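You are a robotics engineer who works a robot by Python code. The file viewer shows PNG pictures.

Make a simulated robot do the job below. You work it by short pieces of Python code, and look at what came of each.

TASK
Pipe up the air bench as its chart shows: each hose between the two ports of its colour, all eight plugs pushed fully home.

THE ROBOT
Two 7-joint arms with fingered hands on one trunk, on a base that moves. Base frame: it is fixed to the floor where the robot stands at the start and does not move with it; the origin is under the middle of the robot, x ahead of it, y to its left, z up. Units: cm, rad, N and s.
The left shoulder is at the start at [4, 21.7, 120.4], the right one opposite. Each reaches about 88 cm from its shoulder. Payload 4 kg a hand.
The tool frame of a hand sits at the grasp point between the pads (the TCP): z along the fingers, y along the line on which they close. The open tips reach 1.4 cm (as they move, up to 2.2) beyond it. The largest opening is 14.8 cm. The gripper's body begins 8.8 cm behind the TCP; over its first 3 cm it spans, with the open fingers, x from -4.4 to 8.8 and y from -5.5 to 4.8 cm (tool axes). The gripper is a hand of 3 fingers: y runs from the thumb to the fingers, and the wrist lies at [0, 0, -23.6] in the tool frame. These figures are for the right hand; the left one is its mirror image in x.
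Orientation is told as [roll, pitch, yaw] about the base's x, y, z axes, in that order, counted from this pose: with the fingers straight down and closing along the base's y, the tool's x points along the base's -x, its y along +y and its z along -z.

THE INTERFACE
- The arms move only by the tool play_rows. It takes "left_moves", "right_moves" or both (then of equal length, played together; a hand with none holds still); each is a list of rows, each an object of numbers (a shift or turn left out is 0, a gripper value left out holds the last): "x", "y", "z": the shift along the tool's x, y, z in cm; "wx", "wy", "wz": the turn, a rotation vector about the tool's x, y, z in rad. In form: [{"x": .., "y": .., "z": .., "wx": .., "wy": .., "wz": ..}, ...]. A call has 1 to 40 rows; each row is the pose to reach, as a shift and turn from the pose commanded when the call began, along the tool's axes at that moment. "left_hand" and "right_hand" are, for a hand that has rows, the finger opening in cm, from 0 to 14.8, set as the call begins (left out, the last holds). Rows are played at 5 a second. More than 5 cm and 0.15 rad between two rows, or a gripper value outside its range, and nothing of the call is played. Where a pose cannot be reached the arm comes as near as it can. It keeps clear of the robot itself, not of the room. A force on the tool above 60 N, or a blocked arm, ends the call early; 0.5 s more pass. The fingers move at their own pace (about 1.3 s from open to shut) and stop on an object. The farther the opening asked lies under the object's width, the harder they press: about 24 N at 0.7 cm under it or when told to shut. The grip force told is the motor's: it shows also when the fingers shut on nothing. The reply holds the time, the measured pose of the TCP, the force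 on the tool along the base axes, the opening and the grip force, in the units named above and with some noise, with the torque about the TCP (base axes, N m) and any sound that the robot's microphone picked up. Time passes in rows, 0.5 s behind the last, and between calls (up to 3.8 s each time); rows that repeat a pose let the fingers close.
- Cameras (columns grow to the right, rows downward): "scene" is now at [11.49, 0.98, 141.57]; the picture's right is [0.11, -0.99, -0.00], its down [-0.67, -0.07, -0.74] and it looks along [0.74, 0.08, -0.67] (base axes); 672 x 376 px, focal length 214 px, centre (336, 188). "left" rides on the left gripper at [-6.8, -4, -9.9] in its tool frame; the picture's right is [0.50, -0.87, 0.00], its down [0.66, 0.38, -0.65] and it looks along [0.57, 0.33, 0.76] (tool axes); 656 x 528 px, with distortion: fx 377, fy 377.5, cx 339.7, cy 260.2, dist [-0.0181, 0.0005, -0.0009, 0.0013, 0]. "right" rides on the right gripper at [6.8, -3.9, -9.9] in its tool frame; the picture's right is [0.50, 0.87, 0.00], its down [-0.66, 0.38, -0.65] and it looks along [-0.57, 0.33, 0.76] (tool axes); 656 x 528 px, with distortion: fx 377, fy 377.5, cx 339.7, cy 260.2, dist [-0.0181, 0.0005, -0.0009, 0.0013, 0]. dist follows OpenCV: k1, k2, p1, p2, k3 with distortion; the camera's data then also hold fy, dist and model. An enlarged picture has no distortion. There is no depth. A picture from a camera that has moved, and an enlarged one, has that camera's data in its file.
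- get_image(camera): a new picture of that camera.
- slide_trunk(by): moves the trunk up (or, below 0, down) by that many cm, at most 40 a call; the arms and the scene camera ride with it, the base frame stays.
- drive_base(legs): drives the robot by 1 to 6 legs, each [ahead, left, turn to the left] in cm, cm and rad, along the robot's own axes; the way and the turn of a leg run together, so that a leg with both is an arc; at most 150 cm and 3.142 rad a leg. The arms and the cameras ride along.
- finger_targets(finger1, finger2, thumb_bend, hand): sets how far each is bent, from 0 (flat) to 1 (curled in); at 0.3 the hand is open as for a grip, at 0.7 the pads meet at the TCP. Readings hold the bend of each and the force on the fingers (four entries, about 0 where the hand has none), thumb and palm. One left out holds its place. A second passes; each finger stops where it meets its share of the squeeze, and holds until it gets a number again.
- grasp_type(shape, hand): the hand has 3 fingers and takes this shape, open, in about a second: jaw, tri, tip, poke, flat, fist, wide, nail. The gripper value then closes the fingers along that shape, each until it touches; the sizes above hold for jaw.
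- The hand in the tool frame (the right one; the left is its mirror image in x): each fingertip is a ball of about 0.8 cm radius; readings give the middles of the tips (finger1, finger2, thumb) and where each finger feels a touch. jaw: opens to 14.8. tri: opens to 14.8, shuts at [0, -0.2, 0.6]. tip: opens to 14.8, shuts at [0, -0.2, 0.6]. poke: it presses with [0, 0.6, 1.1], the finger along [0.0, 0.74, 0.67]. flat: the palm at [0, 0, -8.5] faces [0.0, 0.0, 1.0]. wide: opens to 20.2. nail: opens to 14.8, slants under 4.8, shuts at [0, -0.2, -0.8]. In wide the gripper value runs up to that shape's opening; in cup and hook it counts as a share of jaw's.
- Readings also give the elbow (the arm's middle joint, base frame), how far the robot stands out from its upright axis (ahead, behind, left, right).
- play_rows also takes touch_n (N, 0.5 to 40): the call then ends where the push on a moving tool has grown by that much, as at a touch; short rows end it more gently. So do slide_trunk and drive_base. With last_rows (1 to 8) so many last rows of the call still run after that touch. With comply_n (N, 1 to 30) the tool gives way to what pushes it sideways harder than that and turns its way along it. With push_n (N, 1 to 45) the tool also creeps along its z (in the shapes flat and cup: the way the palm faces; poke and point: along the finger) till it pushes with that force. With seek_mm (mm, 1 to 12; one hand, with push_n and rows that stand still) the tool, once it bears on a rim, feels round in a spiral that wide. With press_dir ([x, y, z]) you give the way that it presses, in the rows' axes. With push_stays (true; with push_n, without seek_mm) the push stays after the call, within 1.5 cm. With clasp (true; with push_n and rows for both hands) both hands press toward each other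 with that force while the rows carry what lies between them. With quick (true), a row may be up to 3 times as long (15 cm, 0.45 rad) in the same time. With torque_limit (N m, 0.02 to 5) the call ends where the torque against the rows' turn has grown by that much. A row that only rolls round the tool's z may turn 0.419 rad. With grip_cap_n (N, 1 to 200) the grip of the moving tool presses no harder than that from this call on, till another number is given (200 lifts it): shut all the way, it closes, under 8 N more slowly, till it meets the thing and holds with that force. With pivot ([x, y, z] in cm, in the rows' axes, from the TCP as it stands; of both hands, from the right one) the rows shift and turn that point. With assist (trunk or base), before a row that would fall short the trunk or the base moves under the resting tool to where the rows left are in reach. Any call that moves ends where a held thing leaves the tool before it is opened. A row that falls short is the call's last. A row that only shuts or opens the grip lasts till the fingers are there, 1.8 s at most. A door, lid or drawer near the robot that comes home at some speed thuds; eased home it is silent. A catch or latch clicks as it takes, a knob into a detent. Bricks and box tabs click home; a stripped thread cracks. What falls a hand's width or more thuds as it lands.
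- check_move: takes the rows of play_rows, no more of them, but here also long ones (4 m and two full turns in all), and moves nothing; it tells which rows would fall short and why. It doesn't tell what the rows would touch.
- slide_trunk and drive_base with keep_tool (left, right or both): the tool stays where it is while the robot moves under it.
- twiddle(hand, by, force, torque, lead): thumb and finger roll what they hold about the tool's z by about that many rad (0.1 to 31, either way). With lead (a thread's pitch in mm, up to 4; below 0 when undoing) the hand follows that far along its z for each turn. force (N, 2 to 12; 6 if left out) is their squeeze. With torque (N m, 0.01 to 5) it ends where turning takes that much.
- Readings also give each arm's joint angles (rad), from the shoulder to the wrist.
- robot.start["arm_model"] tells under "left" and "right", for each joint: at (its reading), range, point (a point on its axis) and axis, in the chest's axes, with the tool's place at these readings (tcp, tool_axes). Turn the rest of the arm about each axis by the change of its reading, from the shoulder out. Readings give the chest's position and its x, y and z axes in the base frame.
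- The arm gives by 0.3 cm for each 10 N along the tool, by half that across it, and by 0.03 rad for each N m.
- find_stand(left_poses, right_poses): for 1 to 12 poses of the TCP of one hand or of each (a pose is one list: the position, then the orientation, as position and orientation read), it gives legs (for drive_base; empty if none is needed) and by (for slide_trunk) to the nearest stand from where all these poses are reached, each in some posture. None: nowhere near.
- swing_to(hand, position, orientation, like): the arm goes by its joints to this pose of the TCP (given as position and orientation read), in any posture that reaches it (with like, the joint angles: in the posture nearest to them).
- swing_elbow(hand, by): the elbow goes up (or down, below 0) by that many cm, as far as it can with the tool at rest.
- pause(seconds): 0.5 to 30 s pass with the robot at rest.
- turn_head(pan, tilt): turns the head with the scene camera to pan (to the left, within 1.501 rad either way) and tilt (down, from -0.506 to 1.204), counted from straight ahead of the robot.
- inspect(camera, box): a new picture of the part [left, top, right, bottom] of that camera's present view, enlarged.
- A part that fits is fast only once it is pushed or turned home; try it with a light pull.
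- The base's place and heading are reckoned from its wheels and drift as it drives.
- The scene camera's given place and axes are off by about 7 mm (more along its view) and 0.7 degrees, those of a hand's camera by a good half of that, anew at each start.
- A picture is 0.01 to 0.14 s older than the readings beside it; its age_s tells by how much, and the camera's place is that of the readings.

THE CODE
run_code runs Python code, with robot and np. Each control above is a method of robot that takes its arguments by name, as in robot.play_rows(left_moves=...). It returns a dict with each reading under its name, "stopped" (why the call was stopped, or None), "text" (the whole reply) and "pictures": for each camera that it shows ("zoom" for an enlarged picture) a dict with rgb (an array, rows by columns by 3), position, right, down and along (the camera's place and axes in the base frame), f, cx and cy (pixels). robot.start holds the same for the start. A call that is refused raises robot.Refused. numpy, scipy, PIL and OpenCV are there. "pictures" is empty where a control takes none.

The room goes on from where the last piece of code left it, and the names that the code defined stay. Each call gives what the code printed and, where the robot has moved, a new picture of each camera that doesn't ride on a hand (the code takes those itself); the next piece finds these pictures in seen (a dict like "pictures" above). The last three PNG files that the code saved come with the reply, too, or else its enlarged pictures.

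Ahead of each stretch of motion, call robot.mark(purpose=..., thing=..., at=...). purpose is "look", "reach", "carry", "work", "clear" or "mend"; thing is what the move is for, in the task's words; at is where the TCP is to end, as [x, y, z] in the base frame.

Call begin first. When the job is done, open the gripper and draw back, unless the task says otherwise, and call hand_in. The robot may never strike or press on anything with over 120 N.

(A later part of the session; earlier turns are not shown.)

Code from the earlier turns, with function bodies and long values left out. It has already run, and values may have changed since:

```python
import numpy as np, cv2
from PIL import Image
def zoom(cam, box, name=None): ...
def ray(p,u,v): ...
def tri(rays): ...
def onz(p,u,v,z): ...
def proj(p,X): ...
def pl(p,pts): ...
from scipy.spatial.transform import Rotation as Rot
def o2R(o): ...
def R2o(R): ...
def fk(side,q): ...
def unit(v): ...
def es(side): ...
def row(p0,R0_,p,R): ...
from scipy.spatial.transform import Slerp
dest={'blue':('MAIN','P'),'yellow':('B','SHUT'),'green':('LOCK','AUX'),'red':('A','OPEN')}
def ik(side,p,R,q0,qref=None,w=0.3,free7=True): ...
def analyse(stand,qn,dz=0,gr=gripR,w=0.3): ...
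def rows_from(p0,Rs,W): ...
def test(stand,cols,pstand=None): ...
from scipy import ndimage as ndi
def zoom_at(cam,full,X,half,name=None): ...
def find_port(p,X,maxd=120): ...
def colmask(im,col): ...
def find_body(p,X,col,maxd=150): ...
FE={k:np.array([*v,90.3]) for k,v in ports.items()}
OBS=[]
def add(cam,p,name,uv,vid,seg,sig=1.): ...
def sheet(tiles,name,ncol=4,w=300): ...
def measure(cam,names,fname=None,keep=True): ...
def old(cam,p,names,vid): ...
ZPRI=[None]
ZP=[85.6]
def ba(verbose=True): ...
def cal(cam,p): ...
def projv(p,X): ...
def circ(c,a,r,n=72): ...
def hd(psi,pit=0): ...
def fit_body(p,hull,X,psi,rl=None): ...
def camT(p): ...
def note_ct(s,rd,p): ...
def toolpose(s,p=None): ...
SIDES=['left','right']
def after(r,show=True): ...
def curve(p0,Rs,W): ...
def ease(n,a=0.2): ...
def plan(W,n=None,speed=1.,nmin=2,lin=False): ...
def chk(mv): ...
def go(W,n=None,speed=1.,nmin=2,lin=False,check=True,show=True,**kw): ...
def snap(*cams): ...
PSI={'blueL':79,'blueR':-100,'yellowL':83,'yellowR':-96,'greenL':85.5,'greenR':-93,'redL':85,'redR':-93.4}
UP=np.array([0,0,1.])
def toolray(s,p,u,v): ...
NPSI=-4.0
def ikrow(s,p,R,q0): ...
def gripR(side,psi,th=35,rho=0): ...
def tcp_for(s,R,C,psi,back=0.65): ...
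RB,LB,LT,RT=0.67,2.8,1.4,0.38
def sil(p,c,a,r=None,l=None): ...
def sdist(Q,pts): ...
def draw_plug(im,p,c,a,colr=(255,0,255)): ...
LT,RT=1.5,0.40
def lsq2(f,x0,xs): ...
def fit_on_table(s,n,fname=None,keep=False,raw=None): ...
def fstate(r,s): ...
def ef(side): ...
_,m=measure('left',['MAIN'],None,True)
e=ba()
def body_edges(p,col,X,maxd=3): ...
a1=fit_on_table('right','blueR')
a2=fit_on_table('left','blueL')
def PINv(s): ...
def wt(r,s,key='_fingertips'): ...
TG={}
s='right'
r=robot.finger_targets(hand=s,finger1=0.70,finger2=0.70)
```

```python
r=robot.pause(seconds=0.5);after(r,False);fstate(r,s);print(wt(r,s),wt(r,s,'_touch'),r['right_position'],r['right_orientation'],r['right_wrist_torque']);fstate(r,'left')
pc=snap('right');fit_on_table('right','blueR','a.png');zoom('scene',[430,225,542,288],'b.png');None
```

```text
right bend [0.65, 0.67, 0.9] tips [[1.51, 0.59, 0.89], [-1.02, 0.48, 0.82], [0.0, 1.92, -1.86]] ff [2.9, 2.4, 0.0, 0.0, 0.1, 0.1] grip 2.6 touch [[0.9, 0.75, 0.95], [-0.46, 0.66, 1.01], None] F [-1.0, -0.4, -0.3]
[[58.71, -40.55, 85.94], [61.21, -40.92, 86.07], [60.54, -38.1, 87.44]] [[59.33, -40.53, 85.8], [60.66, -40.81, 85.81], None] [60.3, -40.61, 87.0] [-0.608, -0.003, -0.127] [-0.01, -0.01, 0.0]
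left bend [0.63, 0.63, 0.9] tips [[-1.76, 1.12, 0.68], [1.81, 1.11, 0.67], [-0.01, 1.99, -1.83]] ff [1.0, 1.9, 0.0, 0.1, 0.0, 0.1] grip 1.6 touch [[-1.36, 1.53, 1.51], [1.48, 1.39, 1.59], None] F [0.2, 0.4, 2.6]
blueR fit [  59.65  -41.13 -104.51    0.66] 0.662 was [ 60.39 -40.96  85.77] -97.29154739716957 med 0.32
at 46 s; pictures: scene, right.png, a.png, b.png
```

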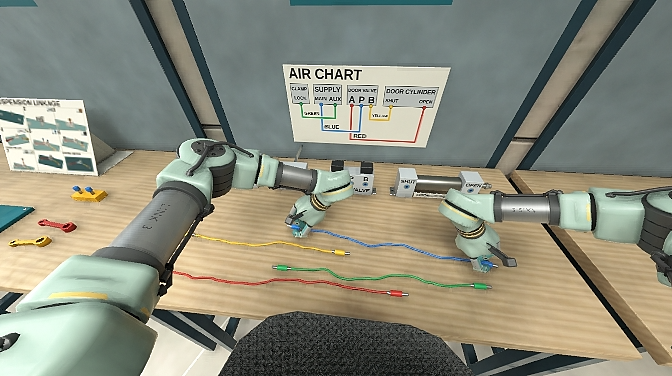

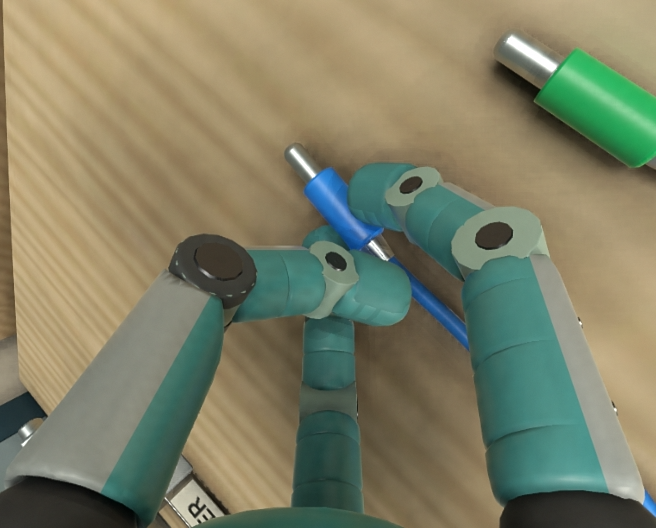

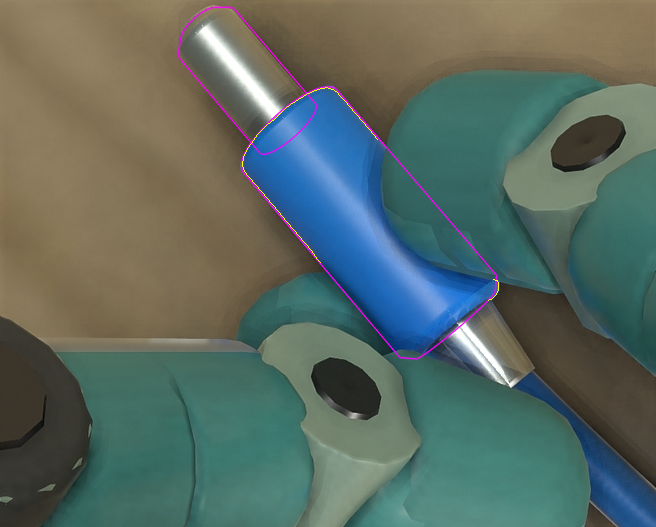

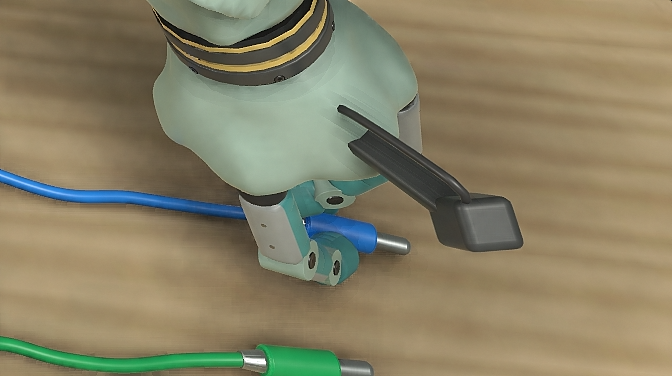

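```python
r=robot.finger_targets(hand=s,finger1=0.80,finger2=0.80);after(r,False);fstate(r,s);print(wt(r,s),wt(r,s,'_touch'))
pc=snap('right');fit_on_table('right','blueR','a.png');zoom('scene',[430,225,542,288],'b.png');None
```

```text
right bend [0.67, 0.68, 0.93] tips [[1.16, 0.31, 0.74], [-1.11, 0.2, 0.69], [0.03, 1.91, -2.02]] ff [5.6, 5.8, 0.0, 0.1, 0.0, 0.1] grip 5.9 touch [[0.7, 0.36, 0.87], [-0.6, 0.37, 0.87], None] F [-0.7, 0.2, 0.1]
[[59.06, -40.73, 86.2], [61.3, -41.08, 86.32], [60.54, -38.0, 87.56]] [[59.51, -40.82, 86.07], [60.8, -40.98, 86.07], None]
blueR fit [  59.97  -41.39 -101.43    0.68] 0.676 was [ 60.39 -40.96  85.77] -97.29154739716957 med 0.38
at 47 s; pictures: scene, right.png, a.png, b.png
```

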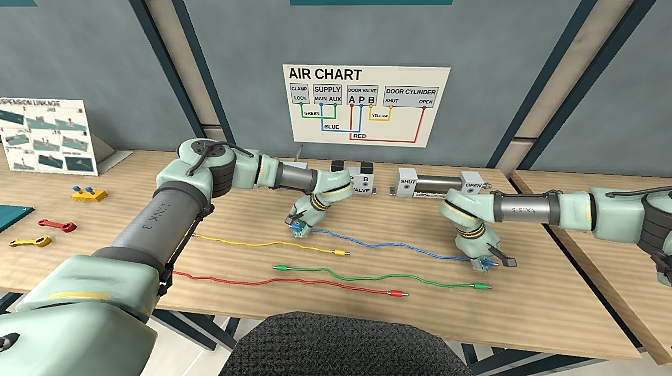

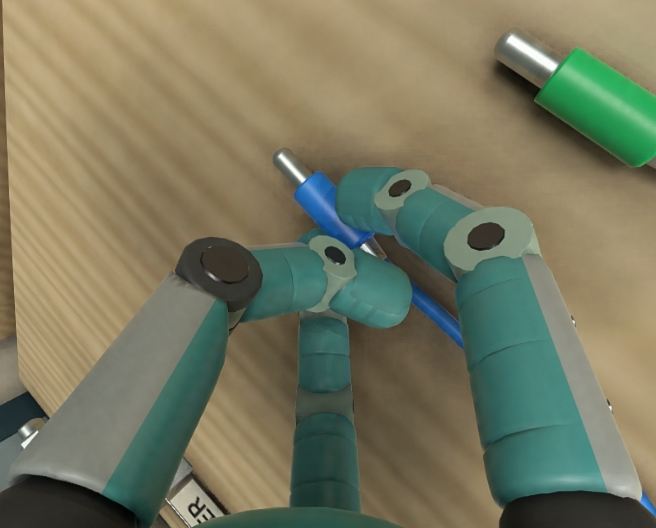

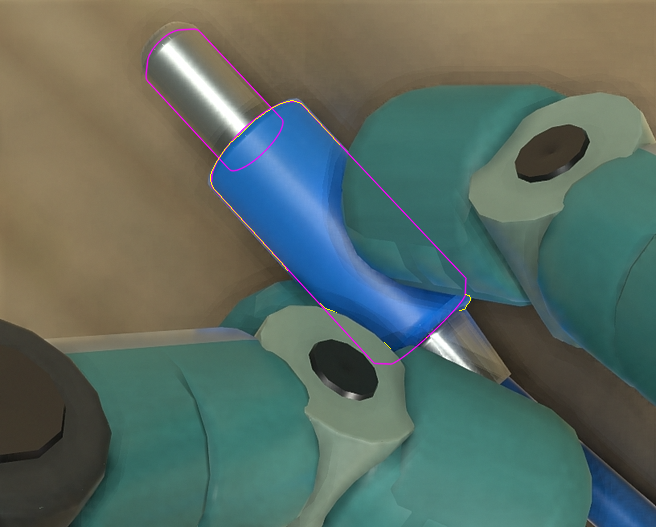

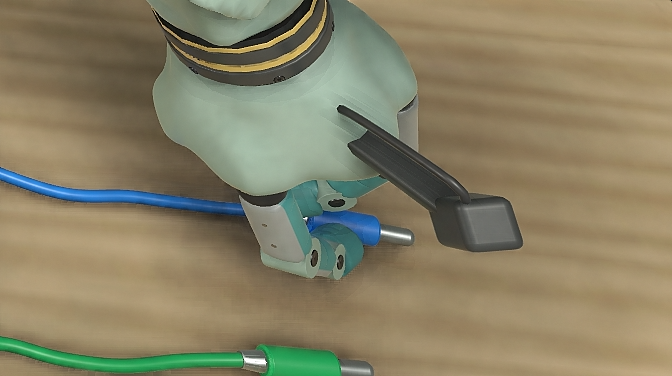

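```python
r=robot.finger_targets(hand='left',finger1=0.85,finger2=0.85);after(r,False)
for s in SIDES: fstate(r,s);print(wt(r,s),wt(r,s,'_touch'))
pc=snap('left','right')
```

```text
left bend [0.68, 0.68, 0.9] tips [[-1.2, 0.59, 0.42], [1.19, 0.58, 0.5], [-0.05, 1.92, -2.01]] ff [2.7, 2.5, 0.1, 0.1, 0.0, 0.0] grip 2.5 touch [[-0.56, 0.69, 0.6], [0.57, 0.63, 0.61], None] F [0.7, 0.4, 0.1]
[[70.02, 14.31, 86.18], [72.37, 13.91, 86.11], [70.67, 11.66, 87.4]] [[70.65, 14.21, 85.97], [71.77, 14.05, 85.99], None]
right bend [0.67, 0.68, 0.89] tips [[1.25, 0.43, 0.72], [-1.03, 0.31, 0.66], [-0.01, 1.84, -2.13]] ff [5.7, 5.8, 0.0, 0.0, 0.1, 0.0] grip 5.7 touch [[0.64, 0.39, 0.91], [-0.66, 0.4, 0.88], None] F [-0.2, -0.2, 0.1]
[[59.01, -40.6, 86.17], [61.26, -40.96, 86.3], [60.61, -38.0, 87.7]] [[59.6, -40.82, 86.04], [60.89, -40.96, 86.06], None]
at 48 s; pictures: scene, left.png, right.png
```

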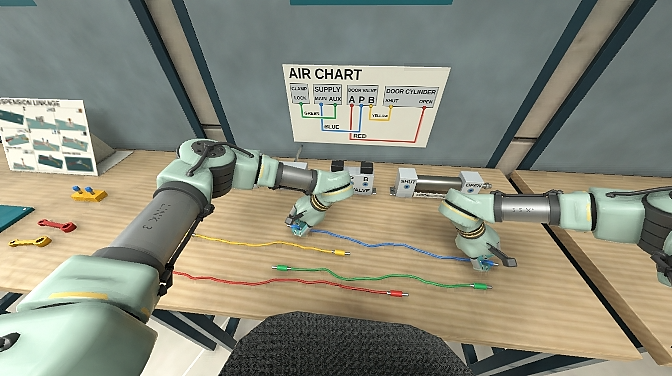

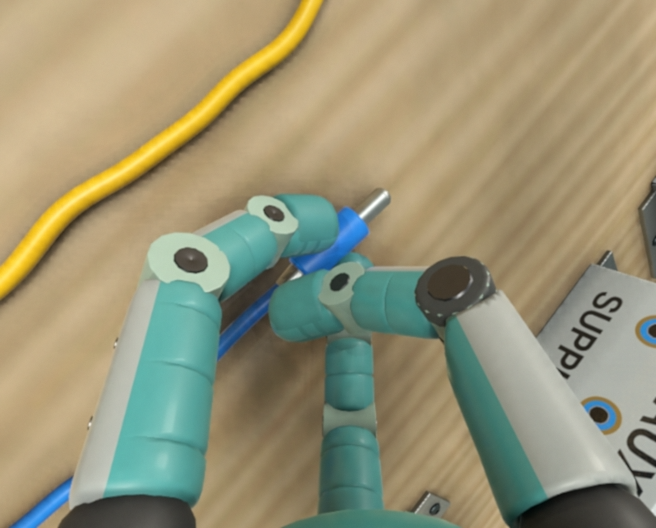

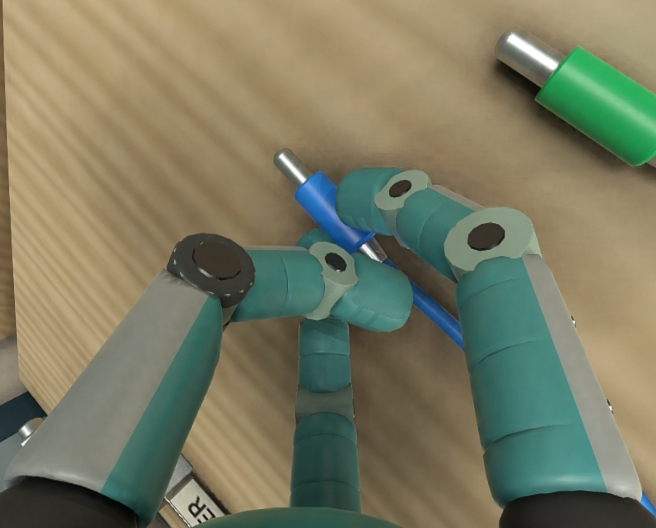

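```python
r=robot.finger_targets(hand='left',finger1=0.85,finger2=0.85);after(r,False);fstate(r,'left')
r=robot.finger_targets(hand='right',finger1=0.85,finger2=0.85);after(r,False)
for s in SIDES: fstate(r,s);print(wt(r,s),wt(r,s,'_touch'))
pc=snap('left','right')
```

```text
left bend [0.7, 0.7, 0.92] tips [[-0.95, 0.2, 0.34], [1.07, 0.18, 0.27], [0.04, 1.93, -2.07]] ff [6.8, 7.0, 0.0, 0.1, 0.0, 0.0] grip 6.8 touch [[-0.56, 0.25, 0.52], [0.57, 0.34, 0.51], None] F [-0.2, -1.0, 0.5]
left bend [0.7, 0.7, 0.92] tips [[-0.95, 0.2, 0.34], [1.07, 0.18, 0.27], [0.04, 1.93, -2.07]] ff [6.8, 7.1, 0.0, 0.1, 0.0, 0.0] grip 6.7 touch [[-0.43, 0.27, 0.57], [0.6, 0.29, 0.55], None] F [-0.2, -0.5, 0.3]
[[70.32, 14.53, 86.47], [72.3, 14.12, 86.53], [70.76, 11.59, 87.45]] [[70.85, 14.5, 86.24], [71.85, 14.27, 86.24], None]
right bend [0.69, 0.68, 0.9] tips [[1.16, 0.28, 0.51], [-1.15, 0.25, 0.66], [-0.08, 1.9, -2.14]] ff [6.9, 7.4, 0.0, 0.0, 0.1, 0.0] grip 7.3 touch [[0.61, 0.36, 0.83], [-0.68, 0.3, 0.81], None] F [-0.1, 0.2, -0.1]
[[59.11, -40.6, 86.43], [61.38, -41.0, 86.33], [60.69, -37.93, 87.68]] [[59.64, -40.79, 86.12], [60.91, -40.99, 86.18], None]
at 50 s; pictures: scene, left.png, right.png
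```

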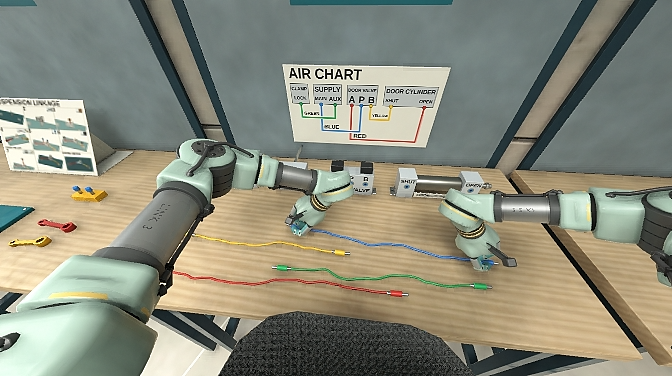

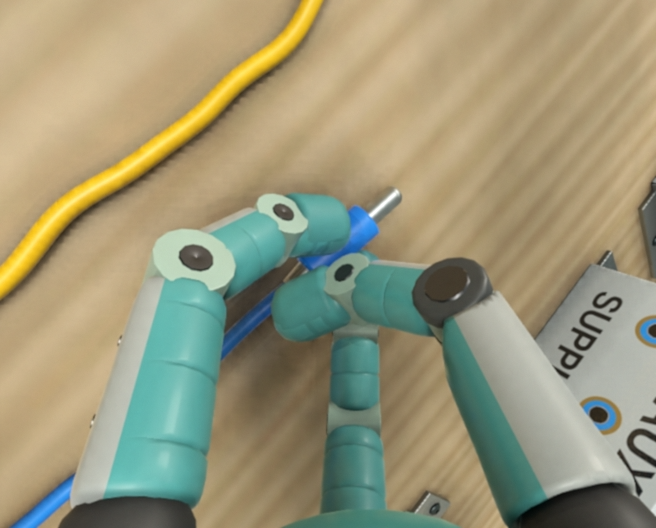

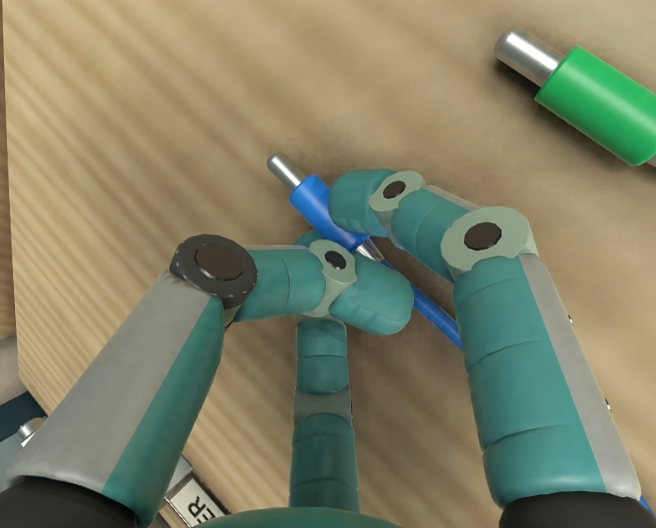

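```python
def fit3d(s,col,c0,psi0,cams=None,fname=None,pit0=0,prior=None,sigs=(.5,.5,.5,8,8)):
    views=[]
    for cam in (cams or [s]):
        full=cal(cam,robot.get_image(camera=cam)['pictures'][cam]);dep=(c0-full['position'])@full['along']
        p=cal(cam,zoom_at(cam,full,c0+hd(psi0)*.8,max(56,3.6*full['f']/dep)));pts=body_edges(p,col,c0+hd(psi0)*.9)
        if pts is not None and len(pts)>10: views.append((cam,p,pts))
    x0=np.r_[c0,psi0,pit0]
    def f(x):
        out=[(x[:5]-x0)/np.array(sigs)];a=hd(x[3],x[4])
        for i,(cam,p,pts) in enumerate(views):
            off=np.zeros(2) if cam==s else x[5:7]
            out.append(sdist(sil(p,x[:3],a),pts[::3]+off)*(0.5 if cam==s else 0.7))
        out.append(x[5:7]/3)
        if prior: out.append(prior(x))
        return np.concatenate(out)
    x,res=lsq2(f,np.r_[x0,0,0],[.1,.1,.1,2,2,2,2]);tiles=[]
    for cam,p,pts in views:
        im=p['rgb'].copy();draw_plug(im,p,x[:3],hd(x[3],x[4]))
        for q in pts.astype(int): im[q[1],q[0]]=(255,255,0)
        tiles.append(cv2.copyMakeBorder(im,0,528-im.shape[0],0,0,0))
    if fname: Image.fromarray(np.hstack(tiles)).save(fname)
    print(s,'fit3d',x,'med',np.median(abs(res)).round(2));return x
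xl=fit3d('left','blue',np.array([71.5,14.8,85.9]),78,['left','scene'],'a.png')
xr=fit3d('right','blue',np.array([60.2,-41.4,86.0]),-99,['right','scene'],'b.png')
```

```text
left fit3d [71.3  14.51 86.07 77.28  2.45 -4.51  0.71] med 0.21
right fit3d [  60.07  -41.4    85.99 -101.53    2.83    1.94    4.74] med 0.22
at 50 s; pictures: a.png, b.png
```

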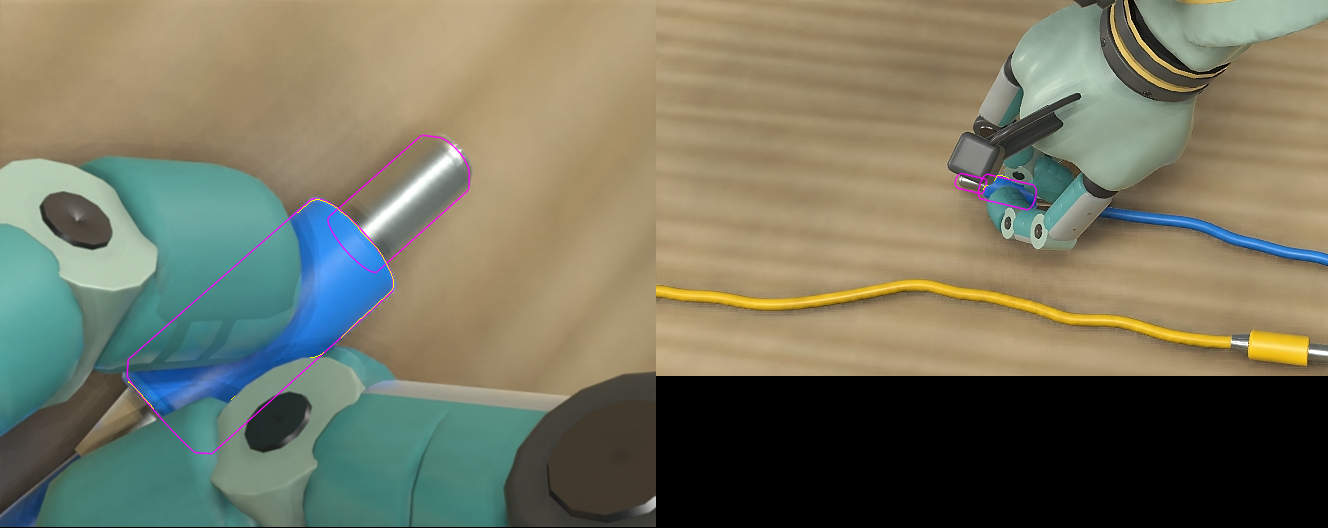

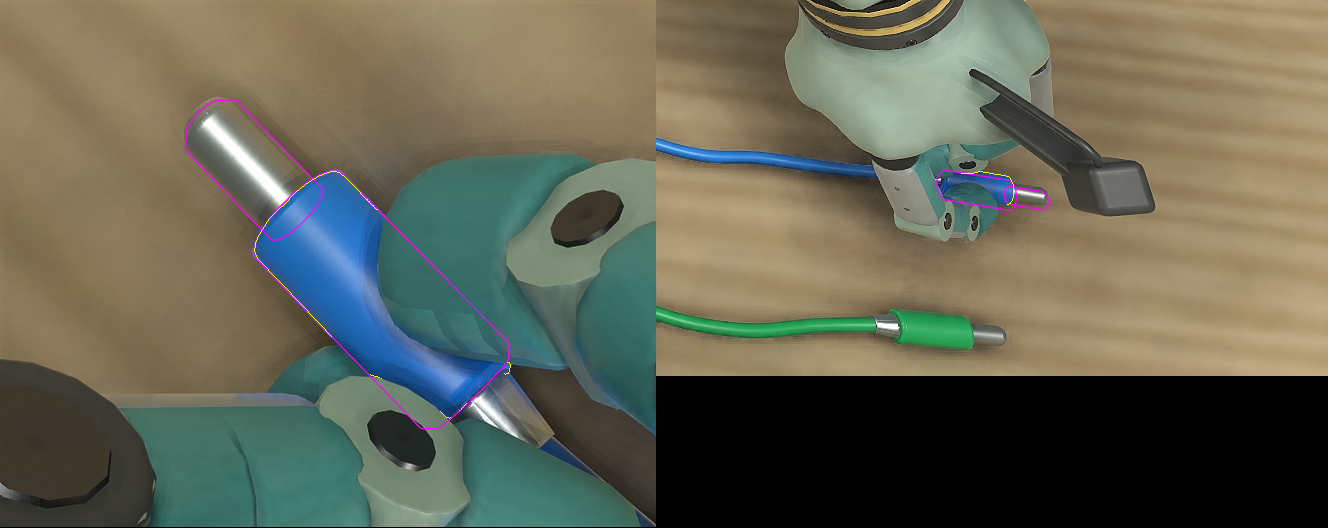

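```python
HELD={}
def sethold(s,x):
    t,R=toolpose(s);HELD[s]=(R.T@(x[:3]-t),R.T@hd(x[3],x[4]))
def plugpose(s):
    t,R=toolpose(s);c=t+R@HELD[s][0];a=R@HELD[s][1];return c,np.degrees(np.arctan2(a[1],a[0])),np.degrees(np.arcsin(a[2]))
def align(a,b):
    v=np.cross(a,b);n=np.linalg.norm(v)
    return np.eye(3) if n<1e-9 else Rot.from_rotvec(v/n*np.arctan2(n,a@b)).as_matrix()
def pose_for_tip(s,tip,psi=None,pit=0):
    psi=NPSI if psi is None else psi;R=gripR(s,psi);R=align(R@HELD[s][1],hd(psi,pit))@R
    return np.array(tip)-R@(HELD[s][0]+HELD[s][1]*(LB/2+LT)),R
sethold('left',xl);sethold('right',xr);print(HELD)
d_=FE['LOCK']-FE['OPEN'];NPSI=-np.degrees(np.arctan2(d_[0],d_[1]));print(NPSI);NV=hd(NPSI);LV=np.cross(UP,NV)
W={}
for s,port in zip(SIDES,dest['blue']):
    t,R=toolpose(s);sg=-1 if s=='left' else 1
    pe,Re=pose_for_tip(s,FE[port]-NV*7+UP*4)
    Rm=Slerp([0,1],Rot.from_matrix([R,Re]))(0.55).as_matrix()
    W[s]=[(t+UP*4+LV*sg*0.8,R),((t+pe)/2*[1,1,0]+UP*100+LV*(-1.5 if s=='left' else 4),Rm),(pe,Re)]
mv=plan(W,speed=0.7);print(len(mv['left_moves']),chk(mv))
robot.mark(purpose='carry',thing='blue hose',at=W['left'][-1][0].round(1).tolist())
r=go(W,speed=0.7)
for s in SIDES: fstate(r,s)
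pc=snap('left','right')
```

```text
{'left': (array([0.01, 0.29, 0.77]), array([ 0.03, -0.84,  0.54])), 'right': (array([ 0.11, -0.01,  1.26]), array([ 0.07, -0.85,  0.53]))}
-4.102974288338641
26 True
t 51.3 stopped stopped in row 4 (right hand): the held thing left the tool; the commanded pose is now the measured one []
  left [71.23, 13.87, 88.95] [-0.61, -0.003, 2.946] F [0.4, -0.5, -0.4] q [1.595, 0.26, -2.012, 1.548, -2.484, 2.105, 2.054] ff [6.9, 6.9, 0.1, 0.0, 0.0, 0.0]
  right [60.42, -40.34, 89.37] [-0.608, -0.001, -0.127] F [-0.1, -0.1, 0.0] q [1.635, 0.742, -2.058, 1.874, -2.608, 2.107, 2.073] ff [0.0, 0.1, 0.0, 0.0, 0.1, 0.0]
left bend [0.7, 0.7, 0.92] tips [[-0.95, 0.2, 0.34], [1.07, 0.18, 0.27], [0.04, 1.93, -2.07]] ff [6.9, 6.9, 0.1, 0.0, 0.0, 0.0] grip 6.9 touch [[-0.55, 0.37, 0.53], [0.59, 0.29, 0.47], None] F [0.4, -0.5, -0.4]
right bend [0.72, 0.71, 0.91] tips [[0.51, 0.09, 0.3], [-0.58, 0.11, 0.42], [-0.02, 2.0, -2.29]] ff [0.0, 0.1, 0.0, 0.0, 0.1, 0.0] grip 0.1 touch None F [-0.1, -0.1, 0.0]
at 51 s; pictures: scene, left.png, right.png
```

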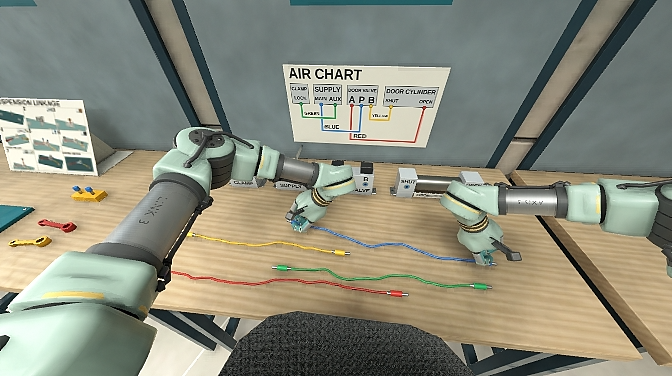

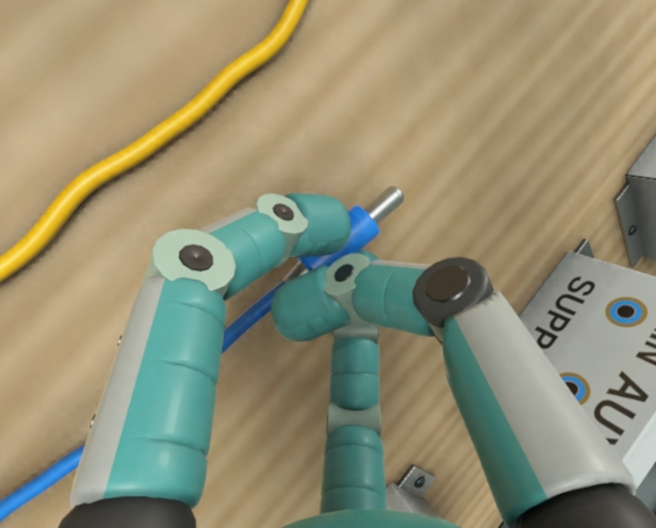

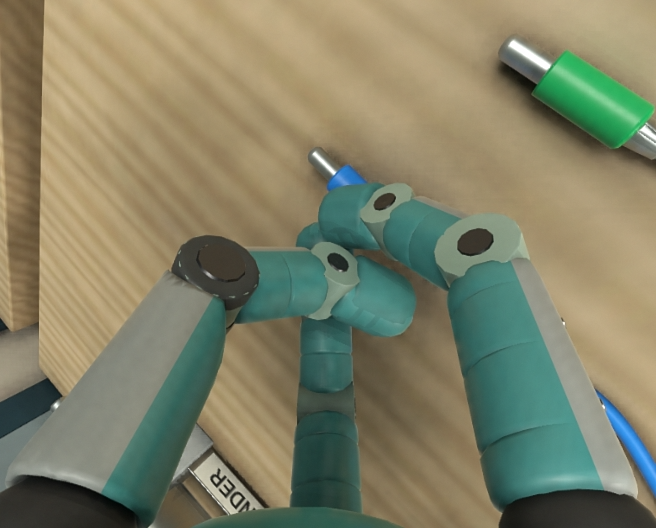

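```python
FE['blueR'][:2]=[60.2,-41.0];FE['blueR'][2]=85.7
a1=fit_on_table('right','blueR','a.png')
c,psi,pit=plugpose('left');print(c,psi,pit)
xl=fit3d('left','blue',c,psi,['left','scene'],'b.png',pit)
zoom('scene',[430,215,542,278],'c.png');None
```

```text
blueR fit [ 60.14 -41.17 -99.38   0.67] 0.666 was [ 60.2 -41.   85.7] -97.29154739716957 med 0.24
[71.33 13.96 87.86] 77.13531235527141 2.2837771533876206
left fit3d [71.3  13.97 87.89 76.41  3.34 -2.33  1.85] med 0.23
at 51 s; pictures: a.png, b.png, c.png
```

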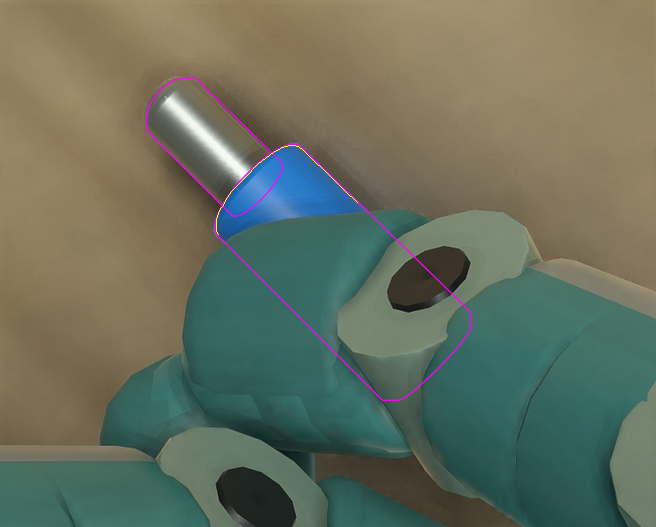

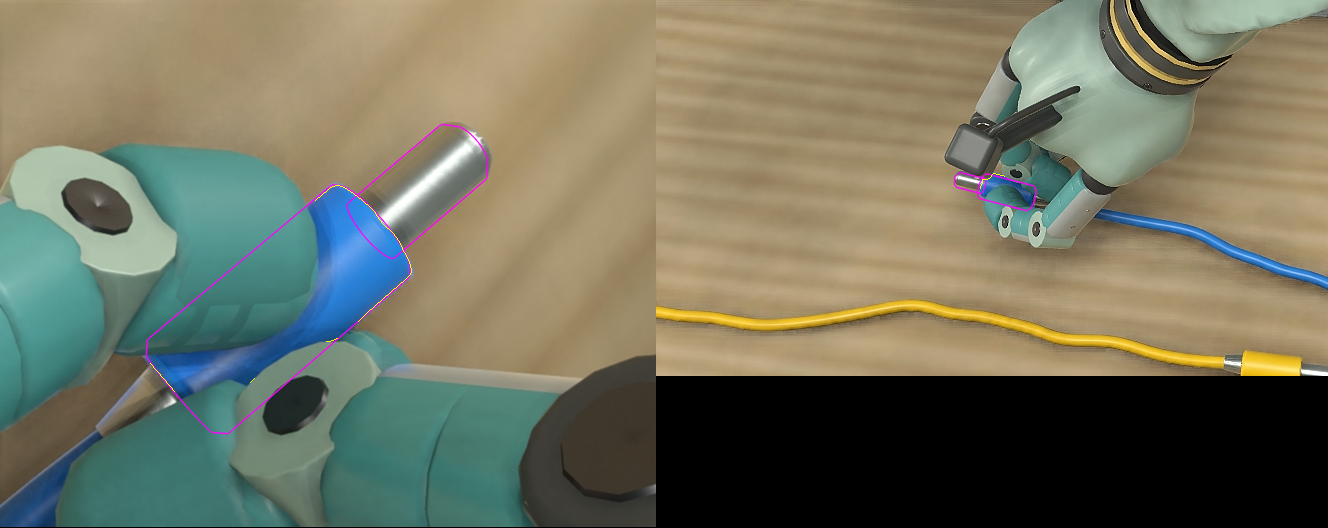

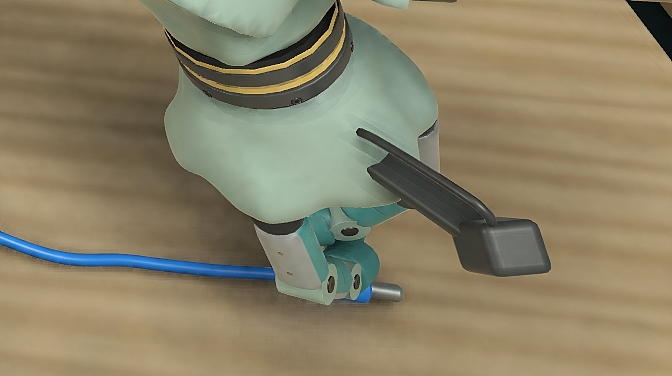

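```python
sethold('left',xl)
s='right';n='blueR';FE[n][:2]=a1[0][:2];PSI[n]=a1[1];FE[n][2]=85.75
R=gripR(s,PSI[n]);p=tcp_for(s,R,FE[n],PSI[n],back=0.35)
robot.mark(purpose='mend',thing='blue hose right plug',at=p.round(1).tolist())
r=robot.finger_targets(hand=s,finger1=0.63,finger2=0.63);after(r,False);fstate(r,s)
r=go({s:[(p+UP*1.4,R),(p,R)]},n=8,touch_n=2.5,show=False);print(r['stopped']);fstate(r,s);print(p,toolpose(s)[0],wt(r,s),wt(r,s,'_touch'));fstate(r,'left')
a1=fit_on_table('right','blueR','a.png')
```

```text
right bend [0.63, 0.63, 0.88] tips [[1.84, 1.0, 0.59], [-1.81, 1.0, 0.63], [0.03, 1.89, -1.94]] ff [0.0, 0.0, 0.0, 0.0, 0.1, 0.0] grip 0.0 touch None F [-0.6, 0.5, 0.5]
stopped in row 8 (right hand): the force on the tool changed by as much as was asked; the commanded pose now lies on the row's line, as far along as the tool got
right bend [0.63, 0.63, 0.89] tips [[1.81, 1.11, 0.59], [-1.76, 1.09, 0.62], [0.01, 1.87, -1.81]] ff [0.9, 1.4, 0.0, 0.0, 0.0, 0.0] grip 1.3 touch [[1.41, 1.42, 1.51], [-1.46, 1.54, 1.48], None] F [-1.0, -0.8, 2.1]
[ 60.15 -41.06  86.67] [ 60.   -41.14  87.18] [[58.31, -40.29, 86.05], [61.83, -40.9, 86.05], [60.41, -38.61, 87.59]] [[58.67, -40.62, 85.12], [61.52, -40.97, 85.09], None]
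left bend [0.7, 0.7, 0.91] tips [[-0.95, 0.2, 0.34], [1.07, 0.18, 0.27], [0.04, 1.93, -2.07]] ff [6.9, 7.0, 0.1, 0.1, 0.0, 0.1] grip 7.6 touch [[-0.51, 0.36, 0.51], [0.56, 0.24, 0.53], None] F [-0.3, -0.2, -0.2]
blueR fit [ 60.04 -41.17 -98.7    0.67] 0.668 was [ 60.14 -41.17  85.75] -99.38482280384292 med 0.39
at 55 s; pictures: scene, a.png
```

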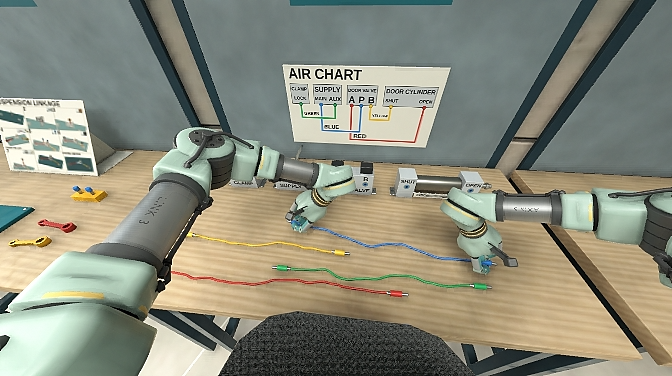

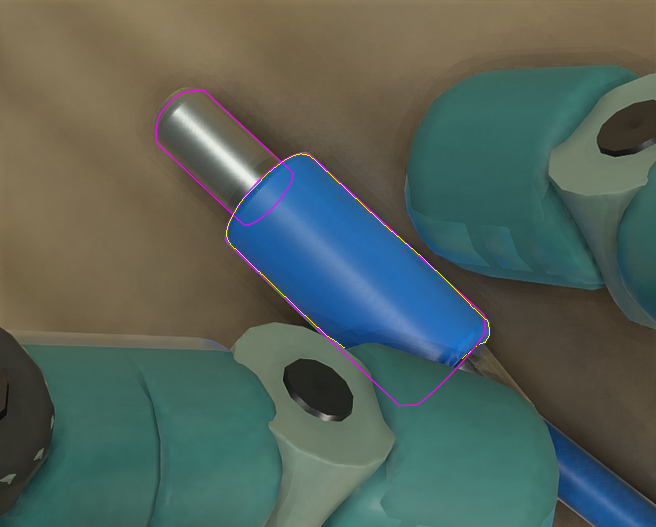

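```python
for k in range(2):
    r=robot.finger_targets(hand=s,finger1=0.85,finger2=0.85);after(r,False);fstate(r,s);print(wt(r,s),wt(r,s,'_touch'))
xr=fit3d('right','blue',np.array([60.0,-41.4,86.0]),-99,['right','scene'],'b.png')
```

```text
right bend [0.68, 0.68, 0.88] tips [[1.17, 0.61, 0.37], [-1.17, 0.55, 0.56], [-0.02, 1.86, -1.97]] ff [2.6, 2.6, 0.1, 0.0, 0.0, 0.1] grip 2.4 touch [[0.56, 0.67, 0.62], [-0.55, 0.75, 0.69], None] F [0.4, 0.2, -0.1]
[[58.89, -40.64, 86.46], [61.17, -41.18, 86.35], [60.44, -38.5, 87.67]] [[59.47, -40.83, 86.23], [60.57, -40.99, 86.13], None]
right bend [0.7, 0.7, 0.94] tips [[1.12, 0.17, 0.31], [-1.07, 0.24, 0.31], [0.0, 1.96, -2.01]] ff [7.0, 7.0, 0.0, 0.0, 0.0, 0.0] grip 7.3 touch [[0.59, 0.29, 0.47], [-0.62, 0.32, 0.52], None] F [0.0, 0.5, -1.2]
[[58.89, -40.97, 86.76], [61.06, -41.26, 86.73], [60.44, -38.39, 87.64]] [[59.41, -41.05, 86.56], [60.61, -41.25, 86.51], None]
right fit3d [ 59.77 -41.57  86.18 -99.96   2.85   4.41   5.14] med 0.2
at 57 s; pictures: scene, b.png
```

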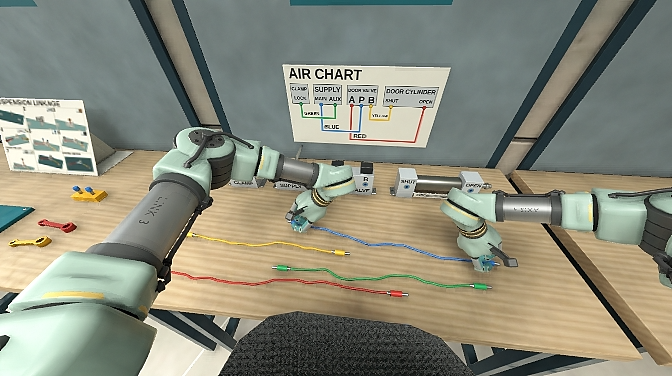

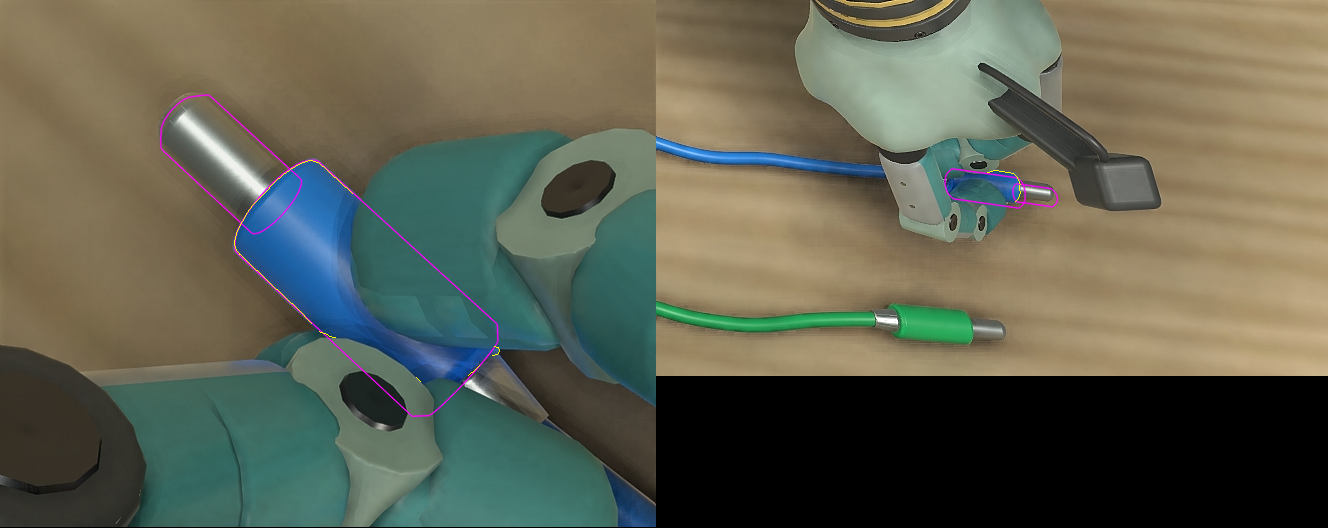

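```python
sethold('right',xr);print(HELD)
W={}
for s,port in zip(SIDES,dest['blue']):
    t,R=toolpose(s);sg=-1 if s=='left' else 1
    pe,Re=pose_for_tip(s,FE[port]-NV*7+UP*4)
    Rm=Slerp([0,1],Rot.from_matrix([R,Re]))(0.55).as_matrix()
    W[s]=[(t*[1,1,0]+UP*91.5+LV*sg*0.8,R),((t+pe)/2*[1,1,0]+UP*100+LV*(-1.5 if s=='left' else 4),Rm),(pe,Re)]
robot.mark(purpose='carry',thing='blue hose',at=W['left'][-1][0].round(1).tolist())
r=go(W,speed=0.7)
for s in SIDES: fstate(r,s)
pc=snap('left','right')
```

```text
{'left': (array([-0.01,  0.27,  0.74]), array([ 0.04, -0.85,  0.52])), 'right': (array([0.15, 0.13, 1.05]), array([ 0.01, -0.85,  0.53]))}
t 63.1 stopped None []
  left [79.79, 22.61, 95.37] [-0.552, 0.001, 1.544] F [0.0, -0.3, -0.2] q [1.756, 0.857, -1.998, 1.868, -2.429, 1.213, 0.942] ff [6.7, 6.6, 0.0, 0.0, 0.0, 0.0]
  right [77.98, -3.21, 95.23] [-0.561, 0.003, 1.507] F [0.7, -0.4, -0.7] q [1.656, 0.15, -1.859, 1.604, -2.517, 1.492, 1.154] ff [6.8, 6.4, 0.1, 0.1, 0.0, 0.0]
left bend [0.7, 0.7, 0.89] tips [[-0.95, 0.2, 0.34], [1.07, 0.18, 0.27], [0.04, 1.93, -2.07]] ff [6.7, 6.6, 0.0, 0.0, 0.0, 0.0] grip 6.8 touch [[-0.54, 0.32, 0.46], [0.65, 0.31, 0.43], None] F [0.0, -0.3, -0.2]
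right bend [0.7, 0.7, 0.91] tips [[1.12, 0.17, 0.31], [-1.04, 0.26, 0.31], [-0.01, 2.02, -2.02]] ff [6.8, 6.4, 0.1, 0.1, 0.0, 0.0] grip 7.0 touch [[0.61, 0.37, 0.56], [-0.54, 0.47, 0.58], None] F [0.7, -0.4, -0.7]
at 63 s; pictures: scene, left.png, right.png
```

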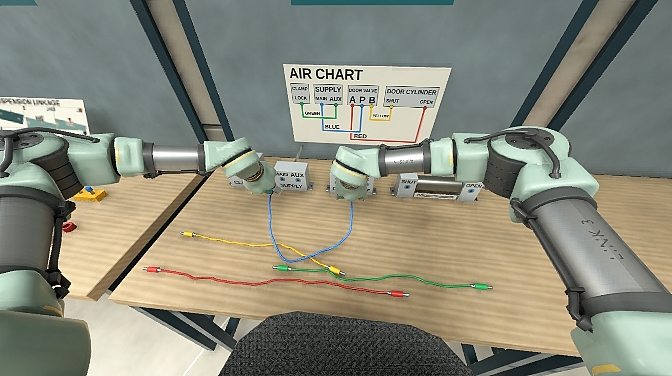

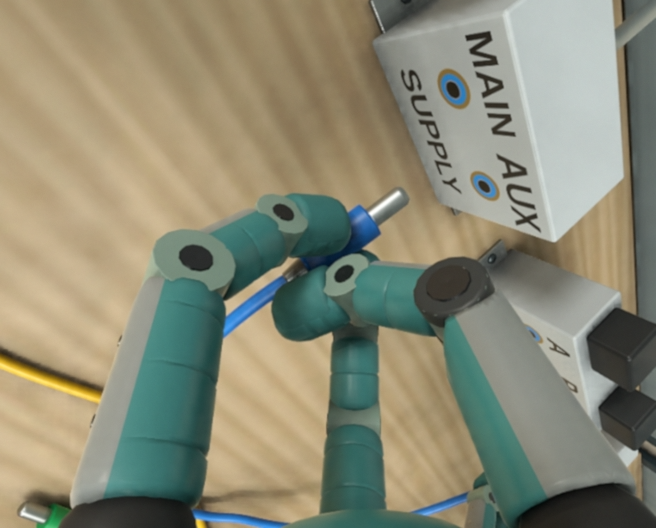

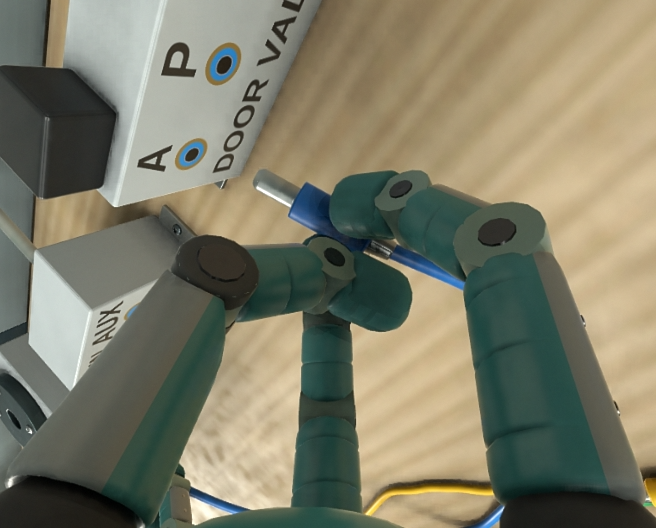

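```python
_,ml=measure('left',['MAIN','AUX']);_,mr=measure('right',['P','A']);print(ml.keys(),mr.keys())
e=ba()
for o,ee in list(zip(OBS,e))[-4:]: print(o['cam'],o['name'],o['vid'],ee)
c,psi,pit=plugpose('left');print(c,psi,pit);xl=fit3d('left','blue',c,psi,['left'],'a.png',pit,sigs=(.3,.3,.3,10,15))
c,psi,pit=plugpose('right');print(c,psi,pit);xr=fit3d('right','blue',c,psi,['right'],'b.png',pit+10,sigs=(.3,.3,.3,10,15))
for s in SIDES: print(wt(r,s),wt(r,s,'_touch'))
zoom('scene',[240,170,400,290],'c.png');None
```

```text
dict_keys(['MAIN', 'AUX']) dict_keys(['P', 'A'])
A [88.14  1.18 90.47] n 6 maxres 0.03
AUX [89.39 15.95 90.31] n 4 maxres 0.06
B [87.48 -9.13 90.43] n 5 maxres 0.04
LOCK [90.84 37.66 90.4 ] n 5 maxres 0.03
MAIN [89.87 21.92 90.31] n 7 maxres 0.07
OPEN [ 84.83 -45.75  90.42] n 2 maxres 0.0
P [87.72 -3.97 90.51] n 6 maxres 0.05
SHUT [ 86.37 -23.85  90.47] n 3 maxres 0.05
blueL [71.38 14.58 85.72] n 9 maxres 0.13
greenL [57.3  15.73 85.72] n 7 maxres 0.1
greenR [ 53.53 -36.6   85.72] n 4 maxres 0.11
redL [56.09 51.49 85.73] n 3 maxres 0.12
redR [ 51.16 -14.55  85.73] n 5 maxres 0.08
yellowL [67.82 47.77 85.73] n 2 maxres 0.03
yellowR [62.34 -0.13 85.72] n 2 maxres 0.05
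{'scene': ([-0.25, 0.03, -0.6], [-0.19, -0.14, 0.03]), 'left': ([-0.14, -0.38, -0.2], [-0.12, -0.33, 0.62]), 'right': ([0.47, -0.01, 0.37], [-0.34, -0.2, -0.18])} seg [[-0.242, 0.003, 0.002]] zplug 85.73 rms 0.039
left MAIN 16 [-0.01  0.  ]
left AUX 16 [0.01 0.  ]
right P 17 [-0.   -0.02]
right A 17 [-0.   -0.01]
[79.95 22.76 94.63] -3.78530881740729 0.17019957162411864
left fit3d [79.97 22.85 94.56 -7.79  4.23  0.    0.  ] med 0.59
[78.32 -3.26 94.28] -4.40528703017039 0.03914965673980995
right fit3d [78.61 -3.07 93.78  1.54 16.75  0.    0.  ] med 0.17
[[79.82, 23.7, 95.01], [79.75, 21.68, 95.08], [77.06, 22.77, 96.15]] [[79.77, 23.29, 94.84], [79.73, 22.1, 94.87], None]
[[77.83, -4.2, 94.89], [77.9, -2.04, 94.83], [75.11, -2.88, 95.88]] [[77.83, -3.69, 94.57], [77.83, -2.53, 94.49], None]
at 63 s; pictures: a.png, b.png, c.png
```

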